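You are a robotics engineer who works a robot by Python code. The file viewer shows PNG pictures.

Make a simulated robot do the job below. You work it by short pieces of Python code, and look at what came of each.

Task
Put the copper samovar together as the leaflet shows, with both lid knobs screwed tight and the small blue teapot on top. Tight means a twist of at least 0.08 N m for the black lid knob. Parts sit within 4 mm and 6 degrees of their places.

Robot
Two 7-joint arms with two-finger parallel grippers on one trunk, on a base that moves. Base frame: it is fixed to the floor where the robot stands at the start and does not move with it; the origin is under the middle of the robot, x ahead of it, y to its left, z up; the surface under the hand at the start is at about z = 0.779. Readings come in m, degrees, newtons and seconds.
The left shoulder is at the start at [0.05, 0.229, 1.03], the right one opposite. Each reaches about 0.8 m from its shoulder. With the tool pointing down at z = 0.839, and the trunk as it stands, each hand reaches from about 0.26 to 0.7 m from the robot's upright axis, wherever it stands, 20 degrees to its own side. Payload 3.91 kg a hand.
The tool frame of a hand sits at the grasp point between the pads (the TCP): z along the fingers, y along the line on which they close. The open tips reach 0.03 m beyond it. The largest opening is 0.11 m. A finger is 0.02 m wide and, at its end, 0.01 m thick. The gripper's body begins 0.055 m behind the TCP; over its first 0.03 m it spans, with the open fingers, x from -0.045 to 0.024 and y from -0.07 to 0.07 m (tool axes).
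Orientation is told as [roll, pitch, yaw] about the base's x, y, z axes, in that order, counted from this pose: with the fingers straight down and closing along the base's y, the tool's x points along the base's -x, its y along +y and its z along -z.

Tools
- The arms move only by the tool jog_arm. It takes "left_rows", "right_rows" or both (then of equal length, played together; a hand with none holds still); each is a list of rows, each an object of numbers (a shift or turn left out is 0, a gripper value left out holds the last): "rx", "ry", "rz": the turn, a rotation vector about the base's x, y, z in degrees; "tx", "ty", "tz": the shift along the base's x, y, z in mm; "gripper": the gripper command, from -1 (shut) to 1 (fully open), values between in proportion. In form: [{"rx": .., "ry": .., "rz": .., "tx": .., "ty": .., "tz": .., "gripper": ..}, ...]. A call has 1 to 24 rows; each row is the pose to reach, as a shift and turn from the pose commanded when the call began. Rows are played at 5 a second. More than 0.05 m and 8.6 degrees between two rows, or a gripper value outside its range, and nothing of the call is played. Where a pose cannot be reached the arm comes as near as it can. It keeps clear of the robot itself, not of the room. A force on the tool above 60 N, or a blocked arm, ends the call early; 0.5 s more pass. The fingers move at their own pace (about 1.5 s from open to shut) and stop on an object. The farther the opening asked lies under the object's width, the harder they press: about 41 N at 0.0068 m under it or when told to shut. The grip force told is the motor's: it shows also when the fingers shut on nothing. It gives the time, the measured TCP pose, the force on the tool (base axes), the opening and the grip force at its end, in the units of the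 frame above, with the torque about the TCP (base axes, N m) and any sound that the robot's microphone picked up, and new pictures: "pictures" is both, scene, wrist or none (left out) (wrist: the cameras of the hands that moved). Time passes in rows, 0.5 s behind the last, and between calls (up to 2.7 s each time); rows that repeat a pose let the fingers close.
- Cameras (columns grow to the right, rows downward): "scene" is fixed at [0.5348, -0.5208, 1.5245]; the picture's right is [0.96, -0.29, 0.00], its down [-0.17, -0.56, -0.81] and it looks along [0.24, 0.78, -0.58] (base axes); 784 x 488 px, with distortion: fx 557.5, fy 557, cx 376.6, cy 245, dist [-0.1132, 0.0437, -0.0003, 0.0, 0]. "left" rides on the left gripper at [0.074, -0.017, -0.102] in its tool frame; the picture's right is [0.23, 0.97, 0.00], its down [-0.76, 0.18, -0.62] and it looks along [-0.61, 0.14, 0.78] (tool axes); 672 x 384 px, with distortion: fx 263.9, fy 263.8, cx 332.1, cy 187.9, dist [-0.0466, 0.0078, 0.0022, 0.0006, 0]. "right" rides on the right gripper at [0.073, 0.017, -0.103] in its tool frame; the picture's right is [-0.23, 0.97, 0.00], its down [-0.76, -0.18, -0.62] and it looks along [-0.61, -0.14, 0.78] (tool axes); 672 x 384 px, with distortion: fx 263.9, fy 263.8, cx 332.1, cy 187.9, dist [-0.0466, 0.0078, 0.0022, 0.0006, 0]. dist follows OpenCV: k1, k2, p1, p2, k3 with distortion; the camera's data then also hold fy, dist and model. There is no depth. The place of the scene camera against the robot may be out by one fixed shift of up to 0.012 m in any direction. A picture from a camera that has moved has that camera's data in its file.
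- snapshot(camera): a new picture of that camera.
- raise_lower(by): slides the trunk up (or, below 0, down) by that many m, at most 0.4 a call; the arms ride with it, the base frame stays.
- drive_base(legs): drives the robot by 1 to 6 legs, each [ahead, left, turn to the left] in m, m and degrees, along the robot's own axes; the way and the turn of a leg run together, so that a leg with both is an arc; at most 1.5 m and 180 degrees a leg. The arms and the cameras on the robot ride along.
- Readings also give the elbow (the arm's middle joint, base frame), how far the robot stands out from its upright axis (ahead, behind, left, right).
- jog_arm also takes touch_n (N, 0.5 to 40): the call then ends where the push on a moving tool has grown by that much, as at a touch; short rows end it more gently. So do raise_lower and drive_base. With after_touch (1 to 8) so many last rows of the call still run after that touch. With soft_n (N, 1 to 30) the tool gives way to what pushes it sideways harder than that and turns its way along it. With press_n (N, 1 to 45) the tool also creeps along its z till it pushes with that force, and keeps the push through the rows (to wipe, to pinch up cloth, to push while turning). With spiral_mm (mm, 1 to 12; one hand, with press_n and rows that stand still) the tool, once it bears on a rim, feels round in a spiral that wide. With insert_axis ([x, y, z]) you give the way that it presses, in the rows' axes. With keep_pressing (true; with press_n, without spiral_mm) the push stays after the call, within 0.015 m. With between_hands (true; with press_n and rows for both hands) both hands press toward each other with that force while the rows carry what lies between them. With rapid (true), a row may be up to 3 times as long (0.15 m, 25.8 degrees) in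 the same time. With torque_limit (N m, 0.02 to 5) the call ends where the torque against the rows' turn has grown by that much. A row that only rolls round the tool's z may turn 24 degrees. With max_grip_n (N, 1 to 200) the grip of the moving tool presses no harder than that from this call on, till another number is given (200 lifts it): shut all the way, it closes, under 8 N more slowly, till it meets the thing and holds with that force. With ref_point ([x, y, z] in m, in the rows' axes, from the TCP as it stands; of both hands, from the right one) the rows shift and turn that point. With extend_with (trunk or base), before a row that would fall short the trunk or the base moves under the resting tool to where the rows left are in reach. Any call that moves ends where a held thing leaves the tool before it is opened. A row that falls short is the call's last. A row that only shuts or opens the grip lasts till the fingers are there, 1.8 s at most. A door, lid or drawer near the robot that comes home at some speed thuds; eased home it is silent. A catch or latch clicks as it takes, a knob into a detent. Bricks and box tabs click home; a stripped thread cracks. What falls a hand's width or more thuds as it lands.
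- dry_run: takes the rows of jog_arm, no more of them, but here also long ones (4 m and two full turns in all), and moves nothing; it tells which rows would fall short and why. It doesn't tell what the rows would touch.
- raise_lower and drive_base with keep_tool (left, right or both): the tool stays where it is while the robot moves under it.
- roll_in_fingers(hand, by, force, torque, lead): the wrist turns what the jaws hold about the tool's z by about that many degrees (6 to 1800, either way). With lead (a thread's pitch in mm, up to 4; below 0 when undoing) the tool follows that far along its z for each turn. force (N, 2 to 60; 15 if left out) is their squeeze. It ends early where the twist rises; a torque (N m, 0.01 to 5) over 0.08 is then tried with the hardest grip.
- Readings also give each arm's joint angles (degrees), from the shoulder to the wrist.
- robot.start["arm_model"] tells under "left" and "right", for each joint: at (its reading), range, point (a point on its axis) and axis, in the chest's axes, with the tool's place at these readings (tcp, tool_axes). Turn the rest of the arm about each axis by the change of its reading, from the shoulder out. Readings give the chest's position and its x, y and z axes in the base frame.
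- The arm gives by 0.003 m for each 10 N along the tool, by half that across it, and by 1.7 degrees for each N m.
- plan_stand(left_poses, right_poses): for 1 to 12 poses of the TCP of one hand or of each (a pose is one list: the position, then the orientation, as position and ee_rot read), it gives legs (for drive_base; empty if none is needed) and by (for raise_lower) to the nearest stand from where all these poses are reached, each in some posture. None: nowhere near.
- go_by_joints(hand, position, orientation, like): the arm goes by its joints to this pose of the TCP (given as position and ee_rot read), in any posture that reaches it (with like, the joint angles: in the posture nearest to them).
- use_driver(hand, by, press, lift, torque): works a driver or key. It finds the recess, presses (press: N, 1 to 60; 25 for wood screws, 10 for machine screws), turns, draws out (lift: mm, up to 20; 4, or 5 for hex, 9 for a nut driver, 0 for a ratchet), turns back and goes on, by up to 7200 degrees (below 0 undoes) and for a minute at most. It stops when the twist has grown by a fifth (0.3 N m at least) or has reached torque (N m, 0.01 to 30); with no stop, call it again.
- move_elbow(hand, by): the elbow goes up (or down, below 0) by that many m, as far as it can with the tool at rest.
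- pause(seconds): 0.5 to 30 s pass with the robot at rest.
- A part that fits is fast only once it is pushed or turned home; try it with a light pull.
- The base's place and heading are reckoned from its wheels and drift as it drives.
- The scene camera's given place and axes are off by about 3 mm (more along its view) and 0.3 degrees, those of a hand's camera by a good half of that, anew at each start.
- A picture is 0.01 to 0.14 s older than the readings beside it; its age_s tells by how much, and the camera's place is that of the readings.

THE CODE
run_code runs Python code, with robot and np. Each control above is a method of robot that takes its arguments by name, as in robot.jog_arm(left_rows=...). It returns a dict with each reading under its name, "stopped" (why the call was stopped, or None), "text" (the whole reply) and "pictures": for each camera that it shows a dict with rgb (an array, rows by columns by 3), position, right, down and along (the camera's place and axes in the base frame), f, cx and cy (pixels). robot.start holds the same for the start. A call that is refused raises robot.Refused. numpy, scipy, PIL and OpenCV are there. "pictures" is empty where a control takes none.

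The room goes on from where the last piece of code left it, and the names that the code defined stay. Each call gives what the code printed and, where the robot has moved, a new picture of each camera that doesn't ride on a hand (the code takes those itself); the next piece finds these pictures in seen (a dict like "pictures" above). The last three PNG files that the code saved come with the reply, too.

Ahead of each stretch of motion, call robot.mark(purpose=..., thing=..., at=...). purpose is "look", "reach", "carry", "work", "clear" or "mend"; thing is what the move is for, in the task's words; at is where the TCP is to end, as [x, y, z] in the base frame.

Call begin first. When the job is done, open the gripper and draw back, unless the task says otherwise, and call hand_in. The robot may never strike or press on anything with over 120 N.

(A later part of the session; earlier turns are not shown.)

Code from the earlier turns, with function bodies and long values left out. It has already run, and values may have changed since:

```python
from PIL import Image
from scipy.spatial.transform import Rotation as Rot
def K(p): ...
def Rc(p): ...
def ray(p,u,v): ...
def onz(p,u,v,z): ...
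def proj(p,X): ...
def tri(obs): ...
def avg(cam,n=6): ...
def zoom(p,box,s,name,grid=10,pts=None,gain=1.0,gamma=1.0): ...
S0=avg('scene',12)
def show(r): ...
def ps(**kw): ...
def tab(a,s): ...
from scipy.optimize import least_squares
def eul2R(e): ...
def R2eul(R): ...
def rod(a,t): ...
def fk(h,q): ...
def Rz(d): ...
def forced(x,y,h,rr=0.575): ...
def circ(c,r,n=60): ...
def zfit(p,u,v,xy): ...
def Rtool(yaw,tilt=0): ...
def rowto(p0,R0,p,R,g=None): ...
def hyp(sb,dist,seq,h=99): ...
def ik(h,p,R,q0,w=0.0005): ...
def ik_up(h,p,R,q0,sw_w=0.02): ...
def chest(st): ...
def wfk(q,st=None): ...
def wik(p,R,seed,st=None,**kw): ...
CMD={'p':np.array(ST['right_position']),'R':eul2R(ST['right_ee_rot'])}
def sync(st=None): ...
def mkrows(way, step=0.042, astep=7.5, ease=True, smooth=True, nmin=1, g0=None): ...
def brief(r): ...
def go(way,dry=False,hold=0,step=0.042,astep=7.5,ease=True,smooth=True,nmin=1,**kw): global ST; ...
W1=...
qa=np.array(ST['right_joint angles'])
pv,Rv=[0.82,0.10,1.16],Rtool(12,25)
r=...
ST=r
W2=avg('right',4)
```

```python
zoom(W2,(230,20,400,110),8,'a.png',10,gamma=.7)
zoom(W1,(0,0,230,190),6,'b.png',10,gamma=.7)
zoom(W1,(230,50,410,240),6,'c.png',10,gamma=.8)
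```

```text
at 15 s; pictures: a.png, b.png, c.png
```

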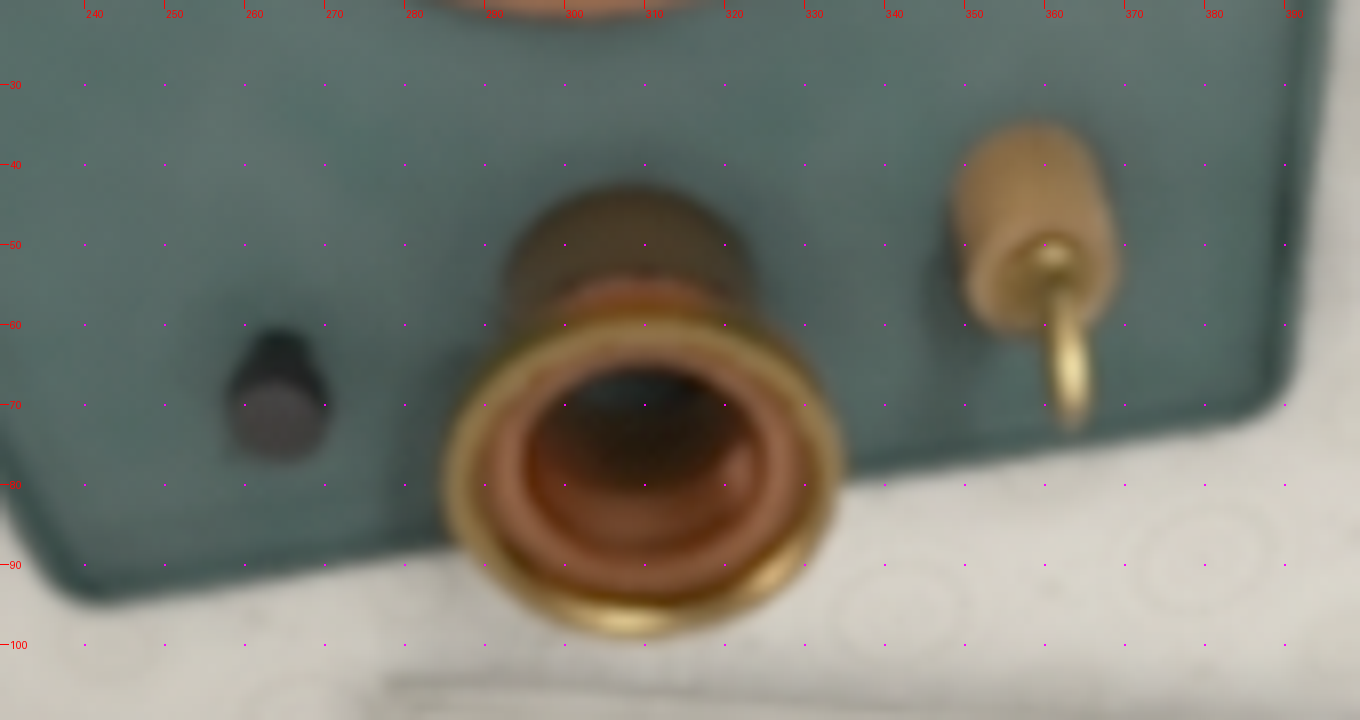

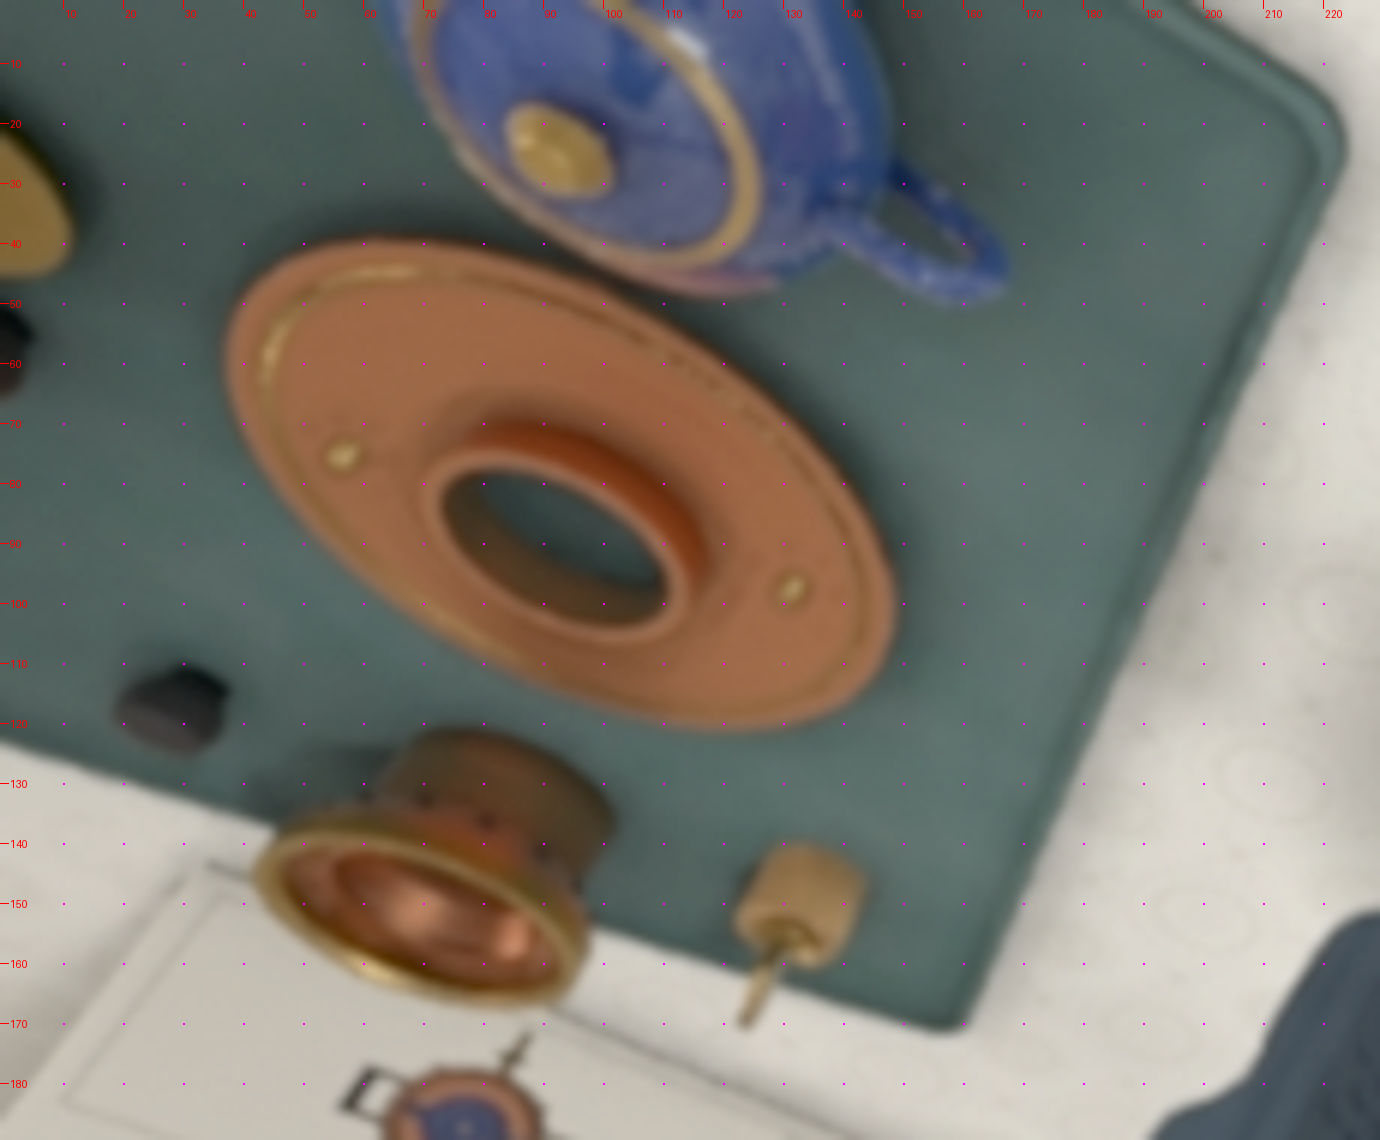

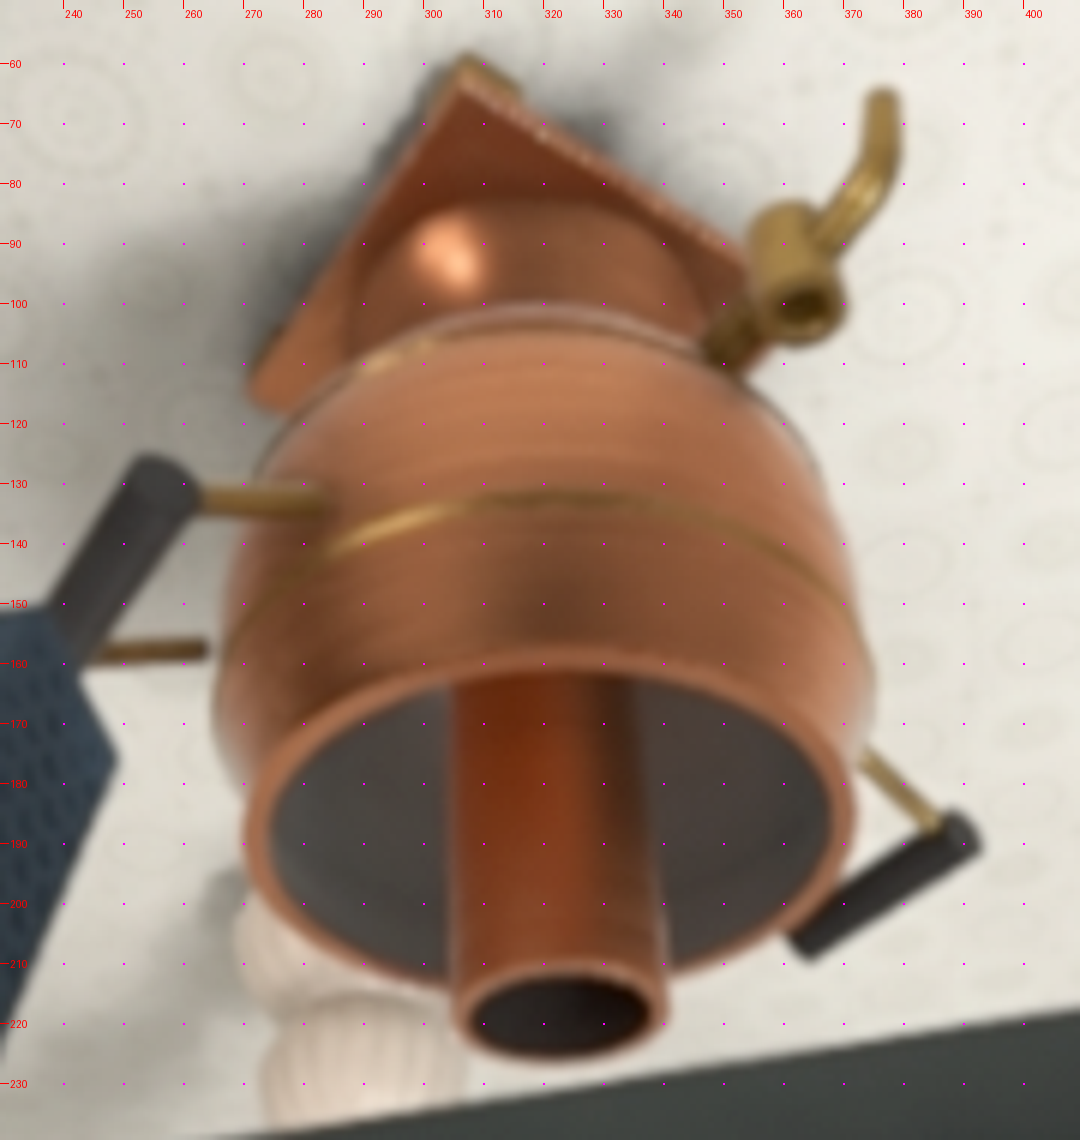

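```python
def adj(p,x):
    q=dict(p); R=Rot.from_rotvec(x[3:6]).as_matrix()@Rc(p)
    q['right'],q['down'],q['along']=R; q['position']=np.array(p['position'])+Rc(p).T@x[:3]; return q
VIEWS={'S':S0,'W1':W1,'W2':W2}
OBS={'keydisc':{'S':(506.2,282.3),'W1':(126.2,164.5),'W2':(362.8,64.3)},
'crown':{'S':(541.7,307.3),'W1':(70.2,151.8),'W2':(309.7,79.3)},
'knobB':{'S':(565.5,354.3),'W1':(27.5,120),'W2':(264,72.2)},
'potknob':{'S':(373.3,345.5),'W1':(92.7,24.5)},
'stud1':{'S':(441,327),'W1':(131.3,97.7)},'stud2':{'S':(481,364),'W1':(56.6,75.3)},
'collar':{'S':(461,340.8),'W1':(92.5,90.6)},
'socket':{'S':(243.4,236.6),'W1':(363,100.3)},'spout':{'S':(227.8,258.5),'W1':(376.5,65.5)},
'chim':{'S':(292.2,159.5),'W1':(322.7,218.3)},'foot1':{'S':(283,297),'W1':(307,58.5)}}
def bundle(verbose=True):
    ks=list(OBS); X0=np.array([tri([(VIEWS[v],*uv) for v,uv in OBS[k].items()])[0] for k in ks])
    def f(x):
        V={v:adj(p,x[:6] if v=='S' else x[6:12]) for v,p in VIEWS.items()}; X=x[12:].reshape(-1,3); res=[]
        for k,Xk in zip(ks,X):
            for v,uv in OBS[k].items(): res+=list((proj(V[v],Xk)[0]-uv)/(0.4 if v=='S' else 0.6))
        return np.r_[res,x[:3]/.012,x[3:6]/.01,x[6:9]/.0015,x[9:12]/.003,(X[ks.index('foot1'),2]-.779)/.002]
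    s=least_squares(f,np.r_[np.zeros(12),X0.ravel()],x_scale=.001); x=s.x
    if verbose:
        print('scene',x[:3]*1000,np.degrees(x[3:6]),'hand',x[6:9]*1000,np.degrees(x[9:12]),'cost',s.cost)
        for k,Xk in zip(ks,x[12:].reshape(-1,3)):
            print(k,Xk,[tuple(np.round(proj(adj(VIEWS[v],x[:6] if v=='S' else x[6:12]),Xk)[0]-uv,1).tolist()) for v,uv in OBS[k].items()])
    return x[:6],x[6:12],dict(zip(ks,x[12:].reshape(-1,3)))
xS,xH,PT=bundle()
```

```text
scene [ 2.8606 12.479   2.927 ] [ 0.0553 -0.029  -0.063 ] hand [-0.3923  0.4814 -0.0352] [0.0257 0.067  0.1977] cost 7.9000083883452445
keydisc [1.0117 0.1807 0.8376] [(0.2, -0.5), (0.5, -0.4), (-0.7, -0.5)]
crown [1.0331 0.0892 0.8441] [(-0.3, 0.5), (0.0, 0.8), (0.0, 0.6)]
knobB [1.0416 0.0073 0.8037] [(0.1, 0.1), (-0.4, 0.3), (0.5, -0.4)]
potknob [0.7161 0.0789 0.8574] [(0.1, -0.1), (0.1, -0.2)]
stud1 [0.8627 0.1396 0.7999] [(-0.0, 0.0), (-0.0, 0.1)]
stud2 [0.894  0.0362 0.7996] [(0.0, -0.1), (0.0, -0.2)]
collar [0.8785 0.0877 0.8101] [(0.0, -0.0), (0.0, -0.1)]
socket [0.5471 0.3887 0.8993] [(-0.1, 0.1), (-0.1, 0.2)]
spout [0.5102 0.3834 0.8582] [(-0.1, 0.1), (-0.1, 0.2)]
chim [0.6583 0.4063 1.0394] [(-0.0, 0.0), (0.0, 0.1)]
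foot1 [0.6034 0.3317 0.7788] [(0.1, -0.1), (0.1, -0.3)]
at 15 s; pictures: none, as the robot has not moved
```

```python
def gcmd(w): return 2*w/0.11-1
Rk=Rtool(8,35); key=PT['keydisc']
pre=key-Rk[:,2]*(0.021+0.07)
robot.mark(purpose='reach',thing='tap key',at=list(map(float,pre)))
r=go([(pre,Rk,gcmd(0.07))])
if r:
    W3=avg('right',8); ST3=ST
    Image.fromarray(W3['rgb']).resize((1344,768),Image.BICUBIC).save('r.png')
```

```text
t 17.3 stopped: None
 pos [0.9607, 0.1727, 0.9134] rot [-0.3, -35.2, 7.9] F [-0.7, 0.0, 0.5] M [0.01, 0.0, 0.01] w 0.0698 gf 0.0
 q [75.0, 121.9, -93.5, 89.9, -116.9, 58.8, -107.4] elbow [0.7163, -0.0966, 1.1493] chest [0.2047, -0.0868, 1.1114]
  > right joints allow a turn about the tool's z of: [320.0, -70.0]
at 17 s; pictures: scene, r.png
```

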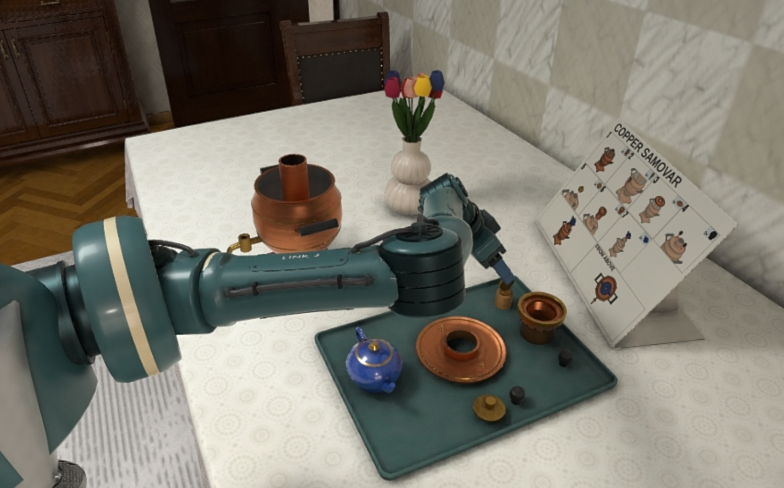

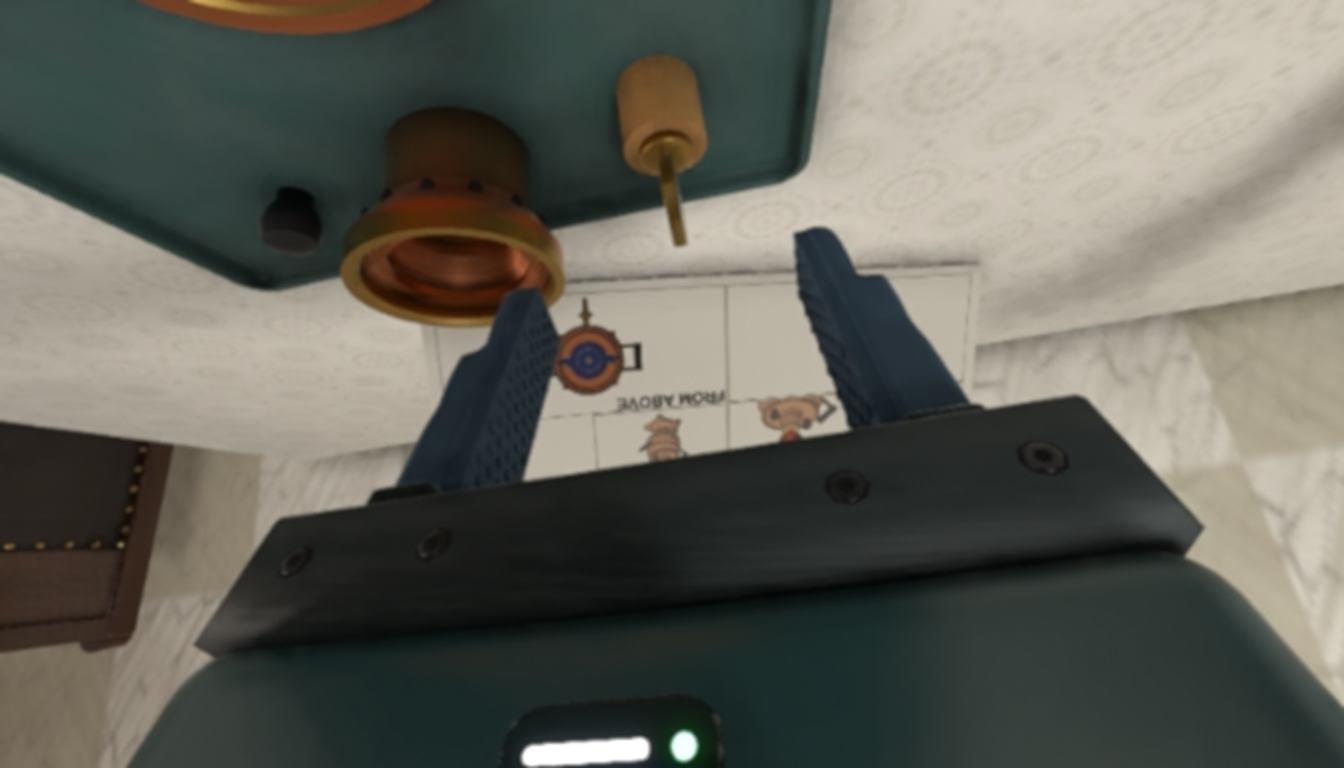

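```python
zoom(W3,(290,20,380,130),10,'a.png',10,gamma=.7)
im=zoom(W3,(265,140,335,205),16,None,0,gamma=.8).rotate(180); im.save('b.png')
im=zoom(W2,(275,100,450,230),8,None,0,gamma=.8).rotate(180); im.save('c.png')
print(proj(adj(W3,xH),key))
```

```text
[[335.0267 100.1767]]
at 17 s; pictures: a.png, b.png, c.png
```

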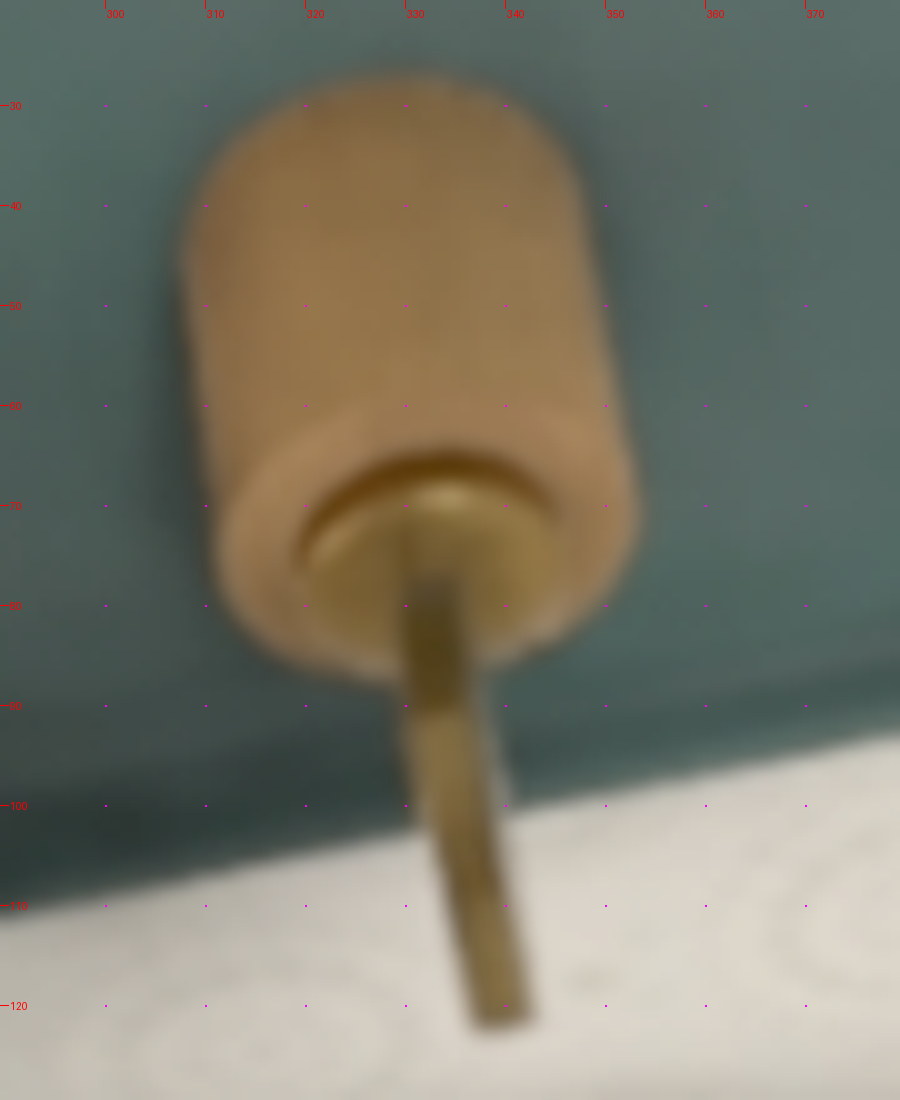

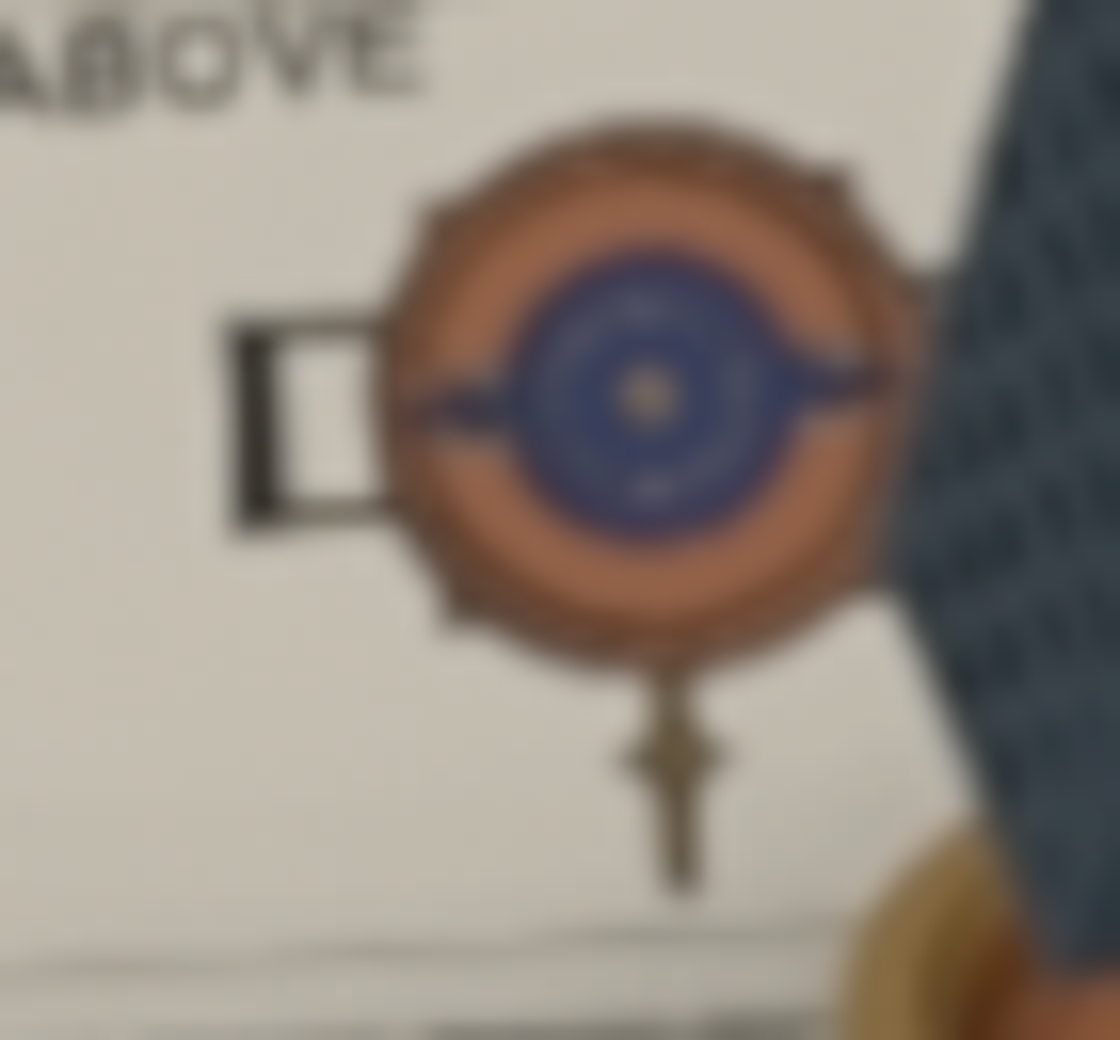

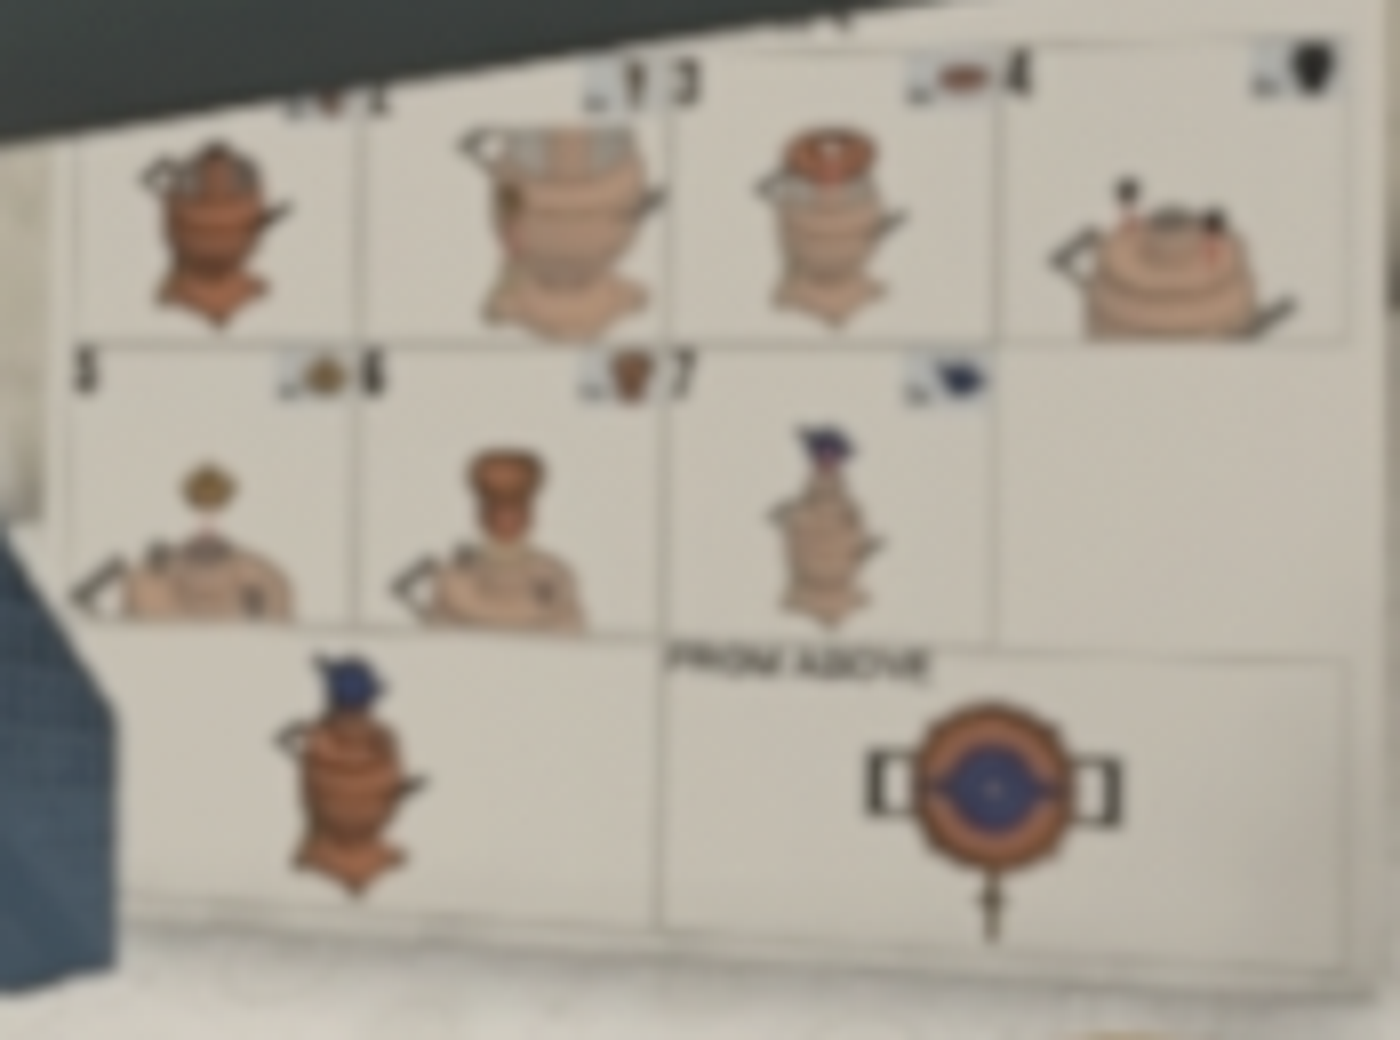

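```python
VIEWS['W3']=W3
OBS['keydisc']['W3']=(335.6,99.5); OBS['knobB']['W3']=(145.5,116.5); OBS['crown']['W3']=(226.5,137)
OBS['keycollar']={'W3':(332.3,76.5),'W2':(360.3,54.3),'W1':(131,157.3),'S':(504.6,291.6)}
xS,xH,PT=bundle()
def tool(st): return np.array(st['right_position']),eul2R(st['right_ee_rot'])
def intool(W,st,u,v,axis,val):
    p,R=tool(st); Wc=adj(W,xH); o=R.T@(Wc['position']-p); d=R.T@ray(Wc,u,v); return o+d*(val-o[axis])/d[axis]
for uv in [(397,117.5),(415,114),(428,137),(441,138),(484,202),(435,211),(270,145),(251,148),(245,173),(231,178),(199,242),(227,245)]:
    print(uv,intool(W3,ST3,*uv,0,0.01))
# samovar circles
def fitcirc(views,x0,fixxy=None):
    def f(x):
        res=[]
        for p,pts in views:
            for u,v in pts:
                c=(x[0],x[1]) if fixxy is None else fixxy
                X=onz(p,u,v,x[2]); res.append((np.hypot(X[0]-c[0],X[1]-c[1])-x[3])*1000)
        return res
    s=least_squares(f,x0,x_scale=.001); return s.x,np.round(s.fun,1)
Sa=adj(S0,xS); W1a=adj(W1,xH)
rimS=[(254,186),(258,195),(270,200.5),(290,203),(310,200.5),(325,193.5),(334.3,180),(330,170),(318,164.8),(262,174)]
rimW=[(270,188),(274,175),(285,165.5),(303,159),(323,157),(345,160),(362,169),(372,185),(368,198),(355,208),(290,210),(276,201)]
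print(fitcirc([(Sa,rimS),(W1a,rimW)],[.658,.406,.99,.075]))
# belly: distance of silhouette rays from the axis
ax=PT['chim'][:2]
def raydist(p,u,v,ax):
    d=ray(p,u,v);o=p['position']; s=(ax-o[:2])@d[:2]/(d[:2]@d[:2]); X=o+s*d; return round(float(np.linalg.norm(X[:2]-ax)),4),round(float(X[2]),4)
print([raydist(Sa,u,v,ax) for u,v in [(250.8,202),(252.5,215),(254,225),(258,236),(341,196),(341.3,212),(340,228),(332,241)]])
print([raydist(W1a,u,v,ax) for u,v in [(264.5,168),(266.5,150),(271,130),(375,165),(372,148),(366,127),(304,215),(341,216)]])
```

```text
scene [ 1.2308 17.756   3.8087] [-0.246  -0.0628  0.0184] hand [-0.2136  0.2801  0.0092] [0.0009 0.0511 0.1793] cost 15.354663524131167
keydisc [1.0107 0.1813 0.8376] [(0.2, -0.2), (0.7, -0.2), (-0.5, -0.7), (-0.1, 0.2)]
crown [1.0314 0.0893 0.8443] [(-0.5, 0.8), (-0.0, 0.8), (-0.2, 0.1), (0.4, 0.5)]
knobB [1.0403 0.0078 0.8043] [(0.1, 0.1), (-0.4, 0.6), (0.4, -0.6), (0.0, -0.1)]
potknob [0.7153 0.0791 0.8572] [(0.1, -0.2), (0.1, -0.3)]
stud1 [0.8616 0.1398 0.8005] [(-0.0, 0.1), (-0.0, 0.2)]
stud2 [0.8928 0.0365 0.7999] [(0.0, -0.0), (0.0, -0.1)]
collar [0.8774 0.088  0.8105] [(0.0, -0.0), (0.0, -0.0)]
socket [0.5464 0.3882 0.8998] [(-0.1, 0.1), (-0.0, 0.1)]
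spout [0.5097 0.3831 0.8586] [(-0.1, 0.1), (-0.1, 0.1)]
chim [0.657  0.4053 1.04  ] [(-0.0, 0.1), (0.0, 0.1)]
foot1 [0.6028 0.3317 0.7792] [(0.1, -0.0), (0.1, -0.1)]
keycollar [1.0106 0.1814 0.8156] [(-0.3, -0.7), (0.2, 1.0), (-0.2, -0.8), (0.2, -0.7)]
(397, 117.5) [0.01   0.0356 0.0244]
(415, 114) [0.01   0.0448 0.0242]
(428, 137) [ 0.01    0.0443 -0.0005]
(441, 138) [ 0.01    0.049  -0.0033]
(484, 202) [ 0.01    0.049  -0.0442]
(435, 211) [ 0.01    0.0341 -0.0446]
(270, 145) [ 0.01   -0.0334  0.0233]
(251, 148) [ 0.01   -0.045   0.0246]
(245, 173) [ 0.01   -0.0415 -0.0006]
(231, 178) [ 0.01   -0.0482 -0.0026]
(199, 242) [ 0.01   -0.0482 -0.0417]
(227, 245) [ 0.01   -0.0357 -0.0452]
(array([0.6583, 0.4077, 0.9915, 0.0773]), array([-0.1,  2. ,  1. ,  0.7,  0.8, -1.8, -2.1,  2.3,  2.3, -1.8, -0.4,  1.1,  1.6,  0.7, -0.4, -1.1, -2.7, -1.1,  1.1,  1.4, -2.2, -1.3]))
[(0.0861, 0.9617), (0.0865, 0.9324), (0.0865, 0.9092), (0.082, 0.882), (0.0875, 0.9578), (0.0868, 0.9211), (0.0828, 0.883), (0.0653, 0.851)]
[(0.0861, 0.962), (0.0861, 0.9254), (0.0824, 0.8777), (0.0857, 0.9661), (0.0865, 0.9313), (0.0839, 0.8809), (0.0261, 1.0341), (0.0259, 1.0389)]
at 17 s; pictures: none, as the robot has not moved
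```

```python
def disc(c,r,az,t,n=36):
    a=np.linspace(0,2*np.pi,n,endpoint=False); e=Rz(az)[:,0]; m=Rz(az)[:,1]
    base=c+r*np.outer(np.cos(a),e)+r*np.outer(np.sin(a),[0,0,1])
    return np.r_[base+m*t/2,base-m*t/2]
def hcat(ims,name):
    W=sum(i.width for i in ims);Hh=max(i.height for i in ims); o=Image.new('RGB',(W,Hh)); x=0
    for i in ims: o.paste(i,(x,0)); x+=i.width
    o.save(name)
W3a=adj(W3,xH);W2a=adj(W2,xH)
kc=np.array([1.0107,0.1814,0.8372])
hcat([zoom(W3a,(318,60,353,130),12,None,0,pts=proj(W3a,disc(kc,.017,az,.004)),gamma=.6) for az in (0,5,10)],'a.png')
hcat([zoom(Sa,(492,268,520,300),16,None,0,pts=proj(Sa,disc(kc,.017,az,.004)),gamma=.6) for az in (0,10,20)],'b.png')
hcat([zoom(W2a,(348,44,376,80),16,None,0,pts=proj(W2a,disc(kc,.017,az,.004)),gamma=.6) for az in (0,5,10)],'c.png')
```

```text
at 17 s; pictures: a.png, b.png, c.png
```

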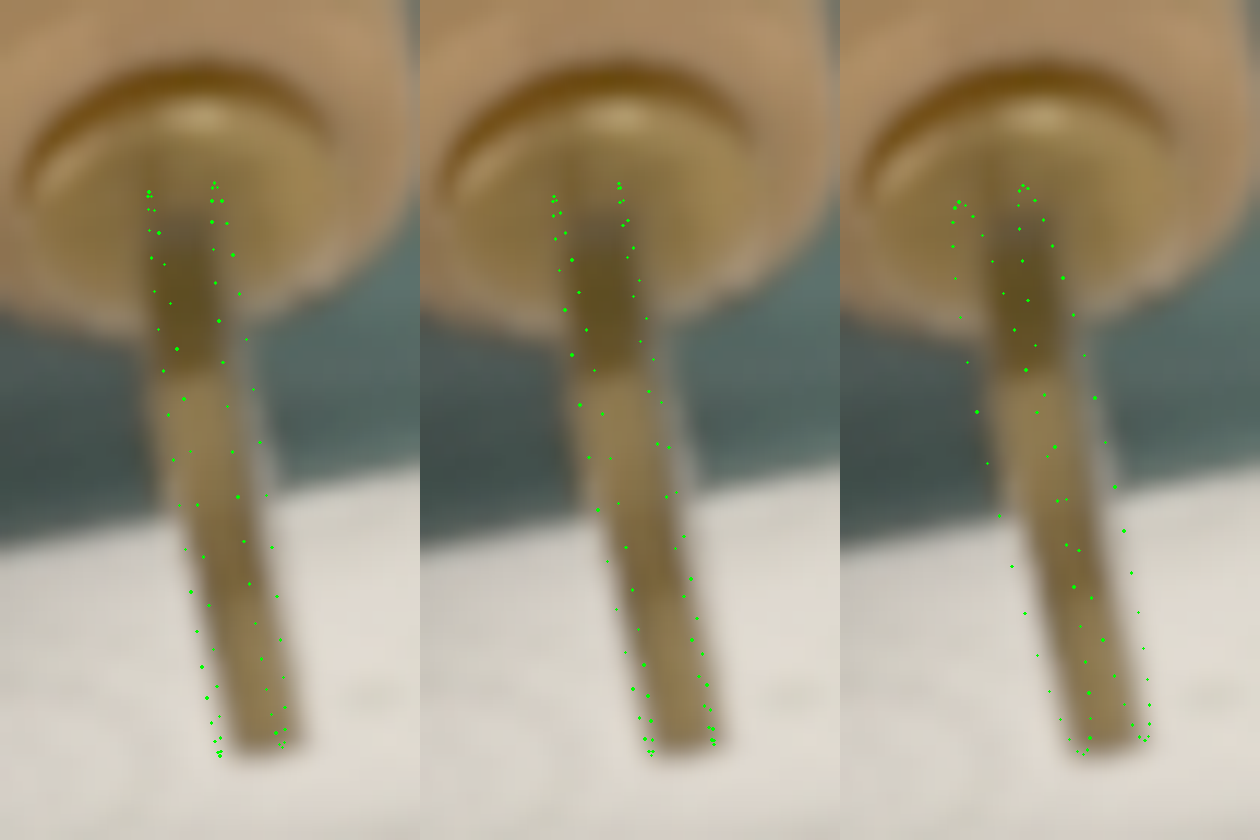

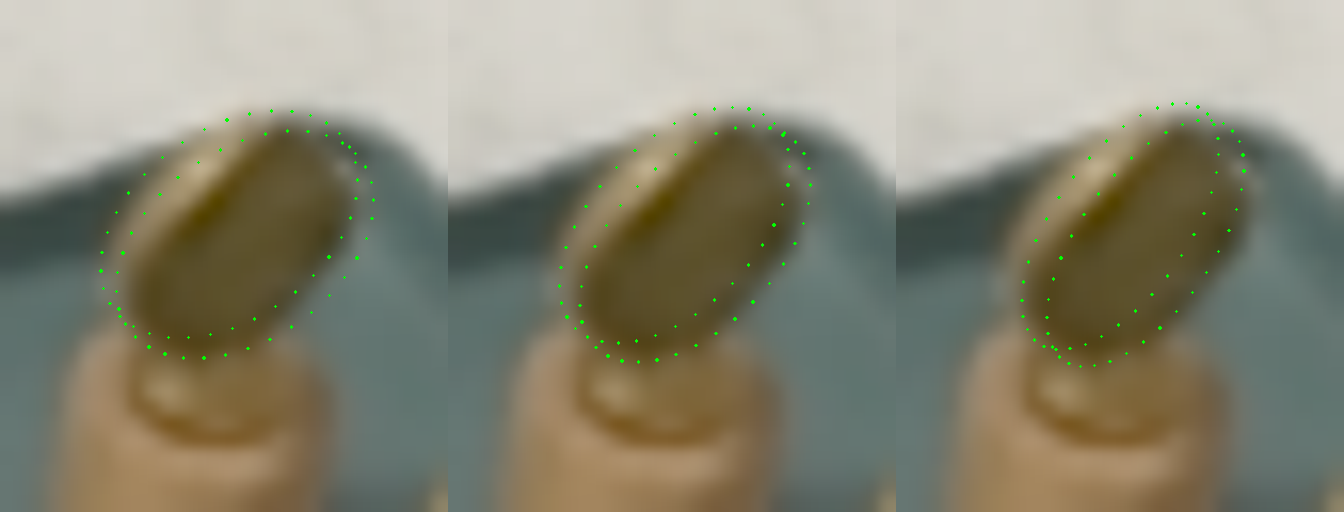

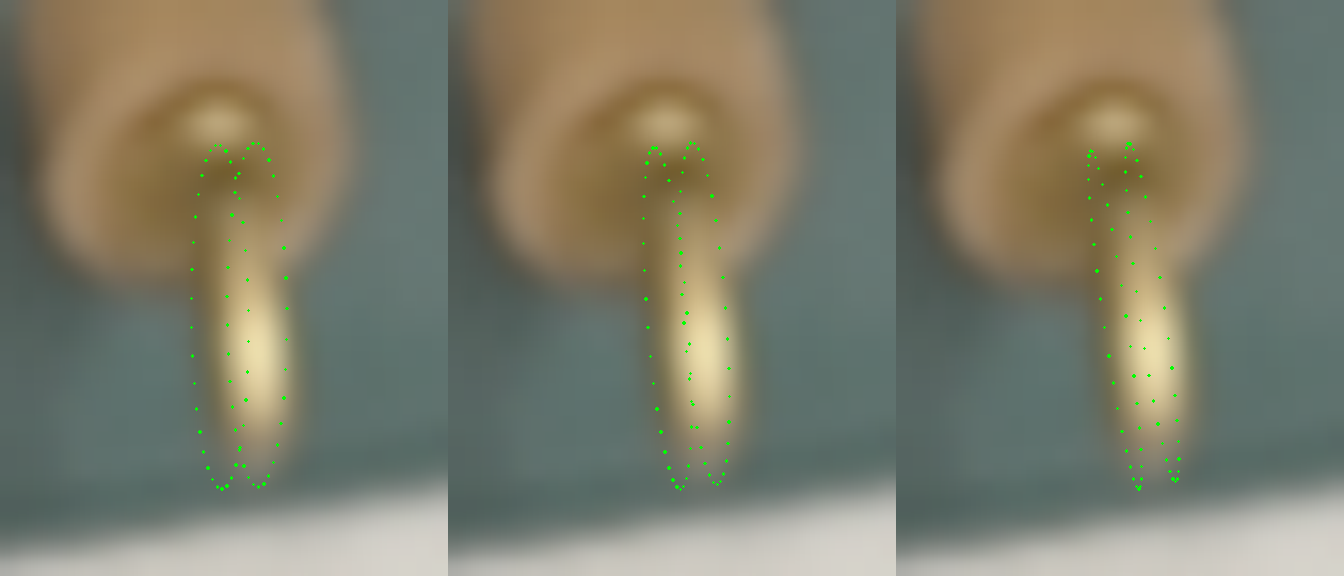

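```python
kc=np.array([1.0107,0.1815,0.8375]); Rk=Rtool(7,6)
gk=kc-Rk[:,2]*0.021
robot.mark(purpose='reach',thing='tap key',at=list(map(float,gk)))
r=go([(gk-Rk[:,2]*0.035,Rk,gcmd(0.028)),(gk,Rk,gcmd(0.028))],step=0.02,astep=6,hold=1)
if r:
    W4=avg('right',4); ST4=ST
    W4a=adj(W4,xH)
    zoom(W4a,(240,40,440,230),6,'a.png',10,pts=proj(W4a,disc(kc,.016,7,.0045)),gamma=.7)
```

```text
t 19.3 stopped: None
 pos [1.0099, 0.1814, 0.8583] rot [-0.1, -6.0, 6.9] F [0.6, 0.6, 0.3] M [-0.01, -0.01, 0.05] w 0.0278 gf 0.0
 q [79.0, 95.7, -105.6, 31.7, -69.4, 72.0, -153.7] elbow [0.7326, 0.0338, 1.107] chest [0.2056, -0.0874, 1.1085]
  > right joints allow a turn about the tool's z of: [320.0, -10.0]
at 19 s; pictures: scene, a.png
```

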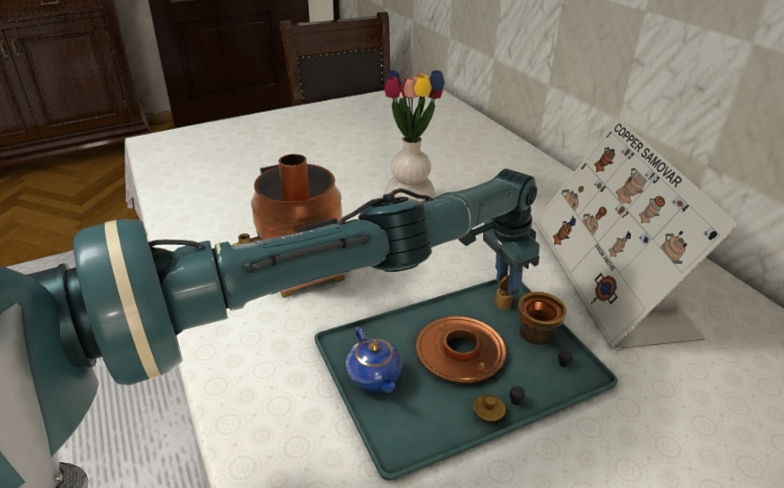

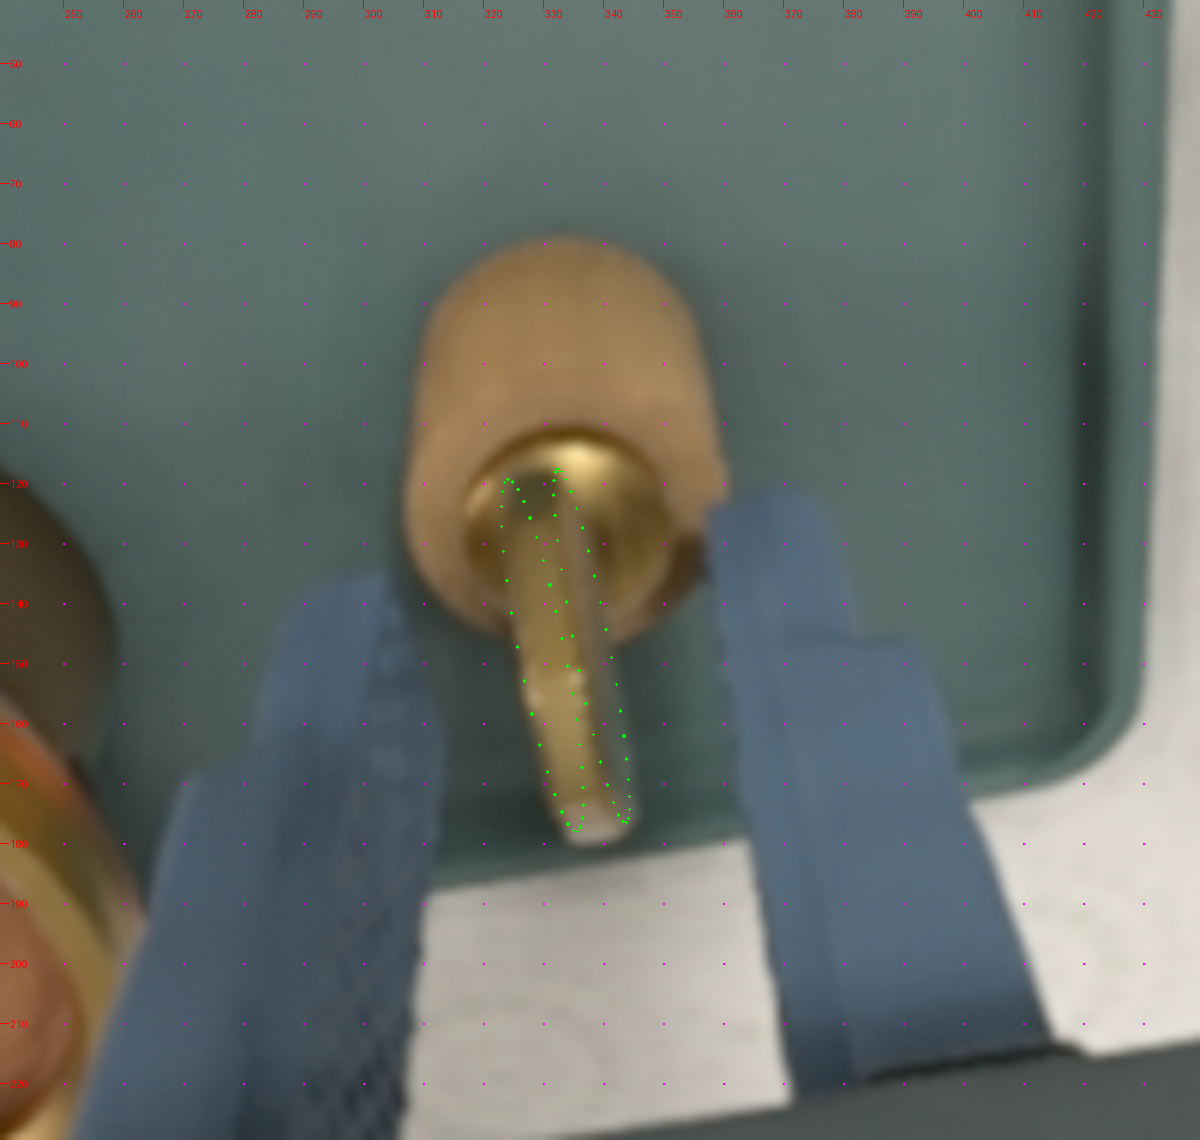

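```python
def grip(g,n=1,**kw):
    global ST
    r=robot.jog_arm(right_rows=[{'gripper':float(g)}]*n,**kw); ST=r; brief(r); return r
r=grip(-1,max_grip_n=30)
STg=ST; Wg=avg('right',2)
if 0.001<r['right_grip_width']<0.007:
    up=CMD['p']+[0,0,.05]
    robot.mark(purpose='carry',thing='tap key',at=list(map(float,up)))
    r=go([(up,Rk)],step=0.012)
    W5=avg('right',4); ST5=ST; S5=avg('scene',4)
    hcat([zoom(Wg,(280,50,400,210),5,None,10,gamma=.7),zoom(W5,(280,50,400,210),5,None,10,gamma=.7)],'a.png')
    zoom(S5,(475,220,545,320),10,'b.png',10,gamma=.7)
```

```text
t 20.6 stopped: None
 pos [1.0096, 0.1817, 0.8581] rot [-0.1, -6.0, 6.9] F [0.9, 0.2, 0.2] M [0.01, 0.0, -0.02] w 0.0043 gf 41.1
 q [79.0, 95.7, -105.6, 31.8, -69.4, 71.9, -153.6] elbow [0.7326, 0.0338, 1.107] chest [0.2056, -0.0874, 1.1084]
  > right_mean force: [0.16, -0.01, 0.03]
  > right joints allow a turn about the tool's z of: [320.0, -10.0]
t 22.2 stopped: None
 pos [1.0085, 0.181, 0.9077] rot [-0.1, -6.0, 6.9] F [-0.3, 0.0, -0.8] M [0.0, -0.02, -0.02] w 0.0044 gf 25.0
 q [78.8, 98.8, -88.0, 35.3, -84.7, 80.9, -151.2] elbow [0.7335, 0.0212, 1.1152] chest [0.2057, -0.0873, 1.1084]
  > right joints allow a turn about the tool's z of: [320.0, -20.0]
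at 22 s; pictures: scene, a.png, b.png
```

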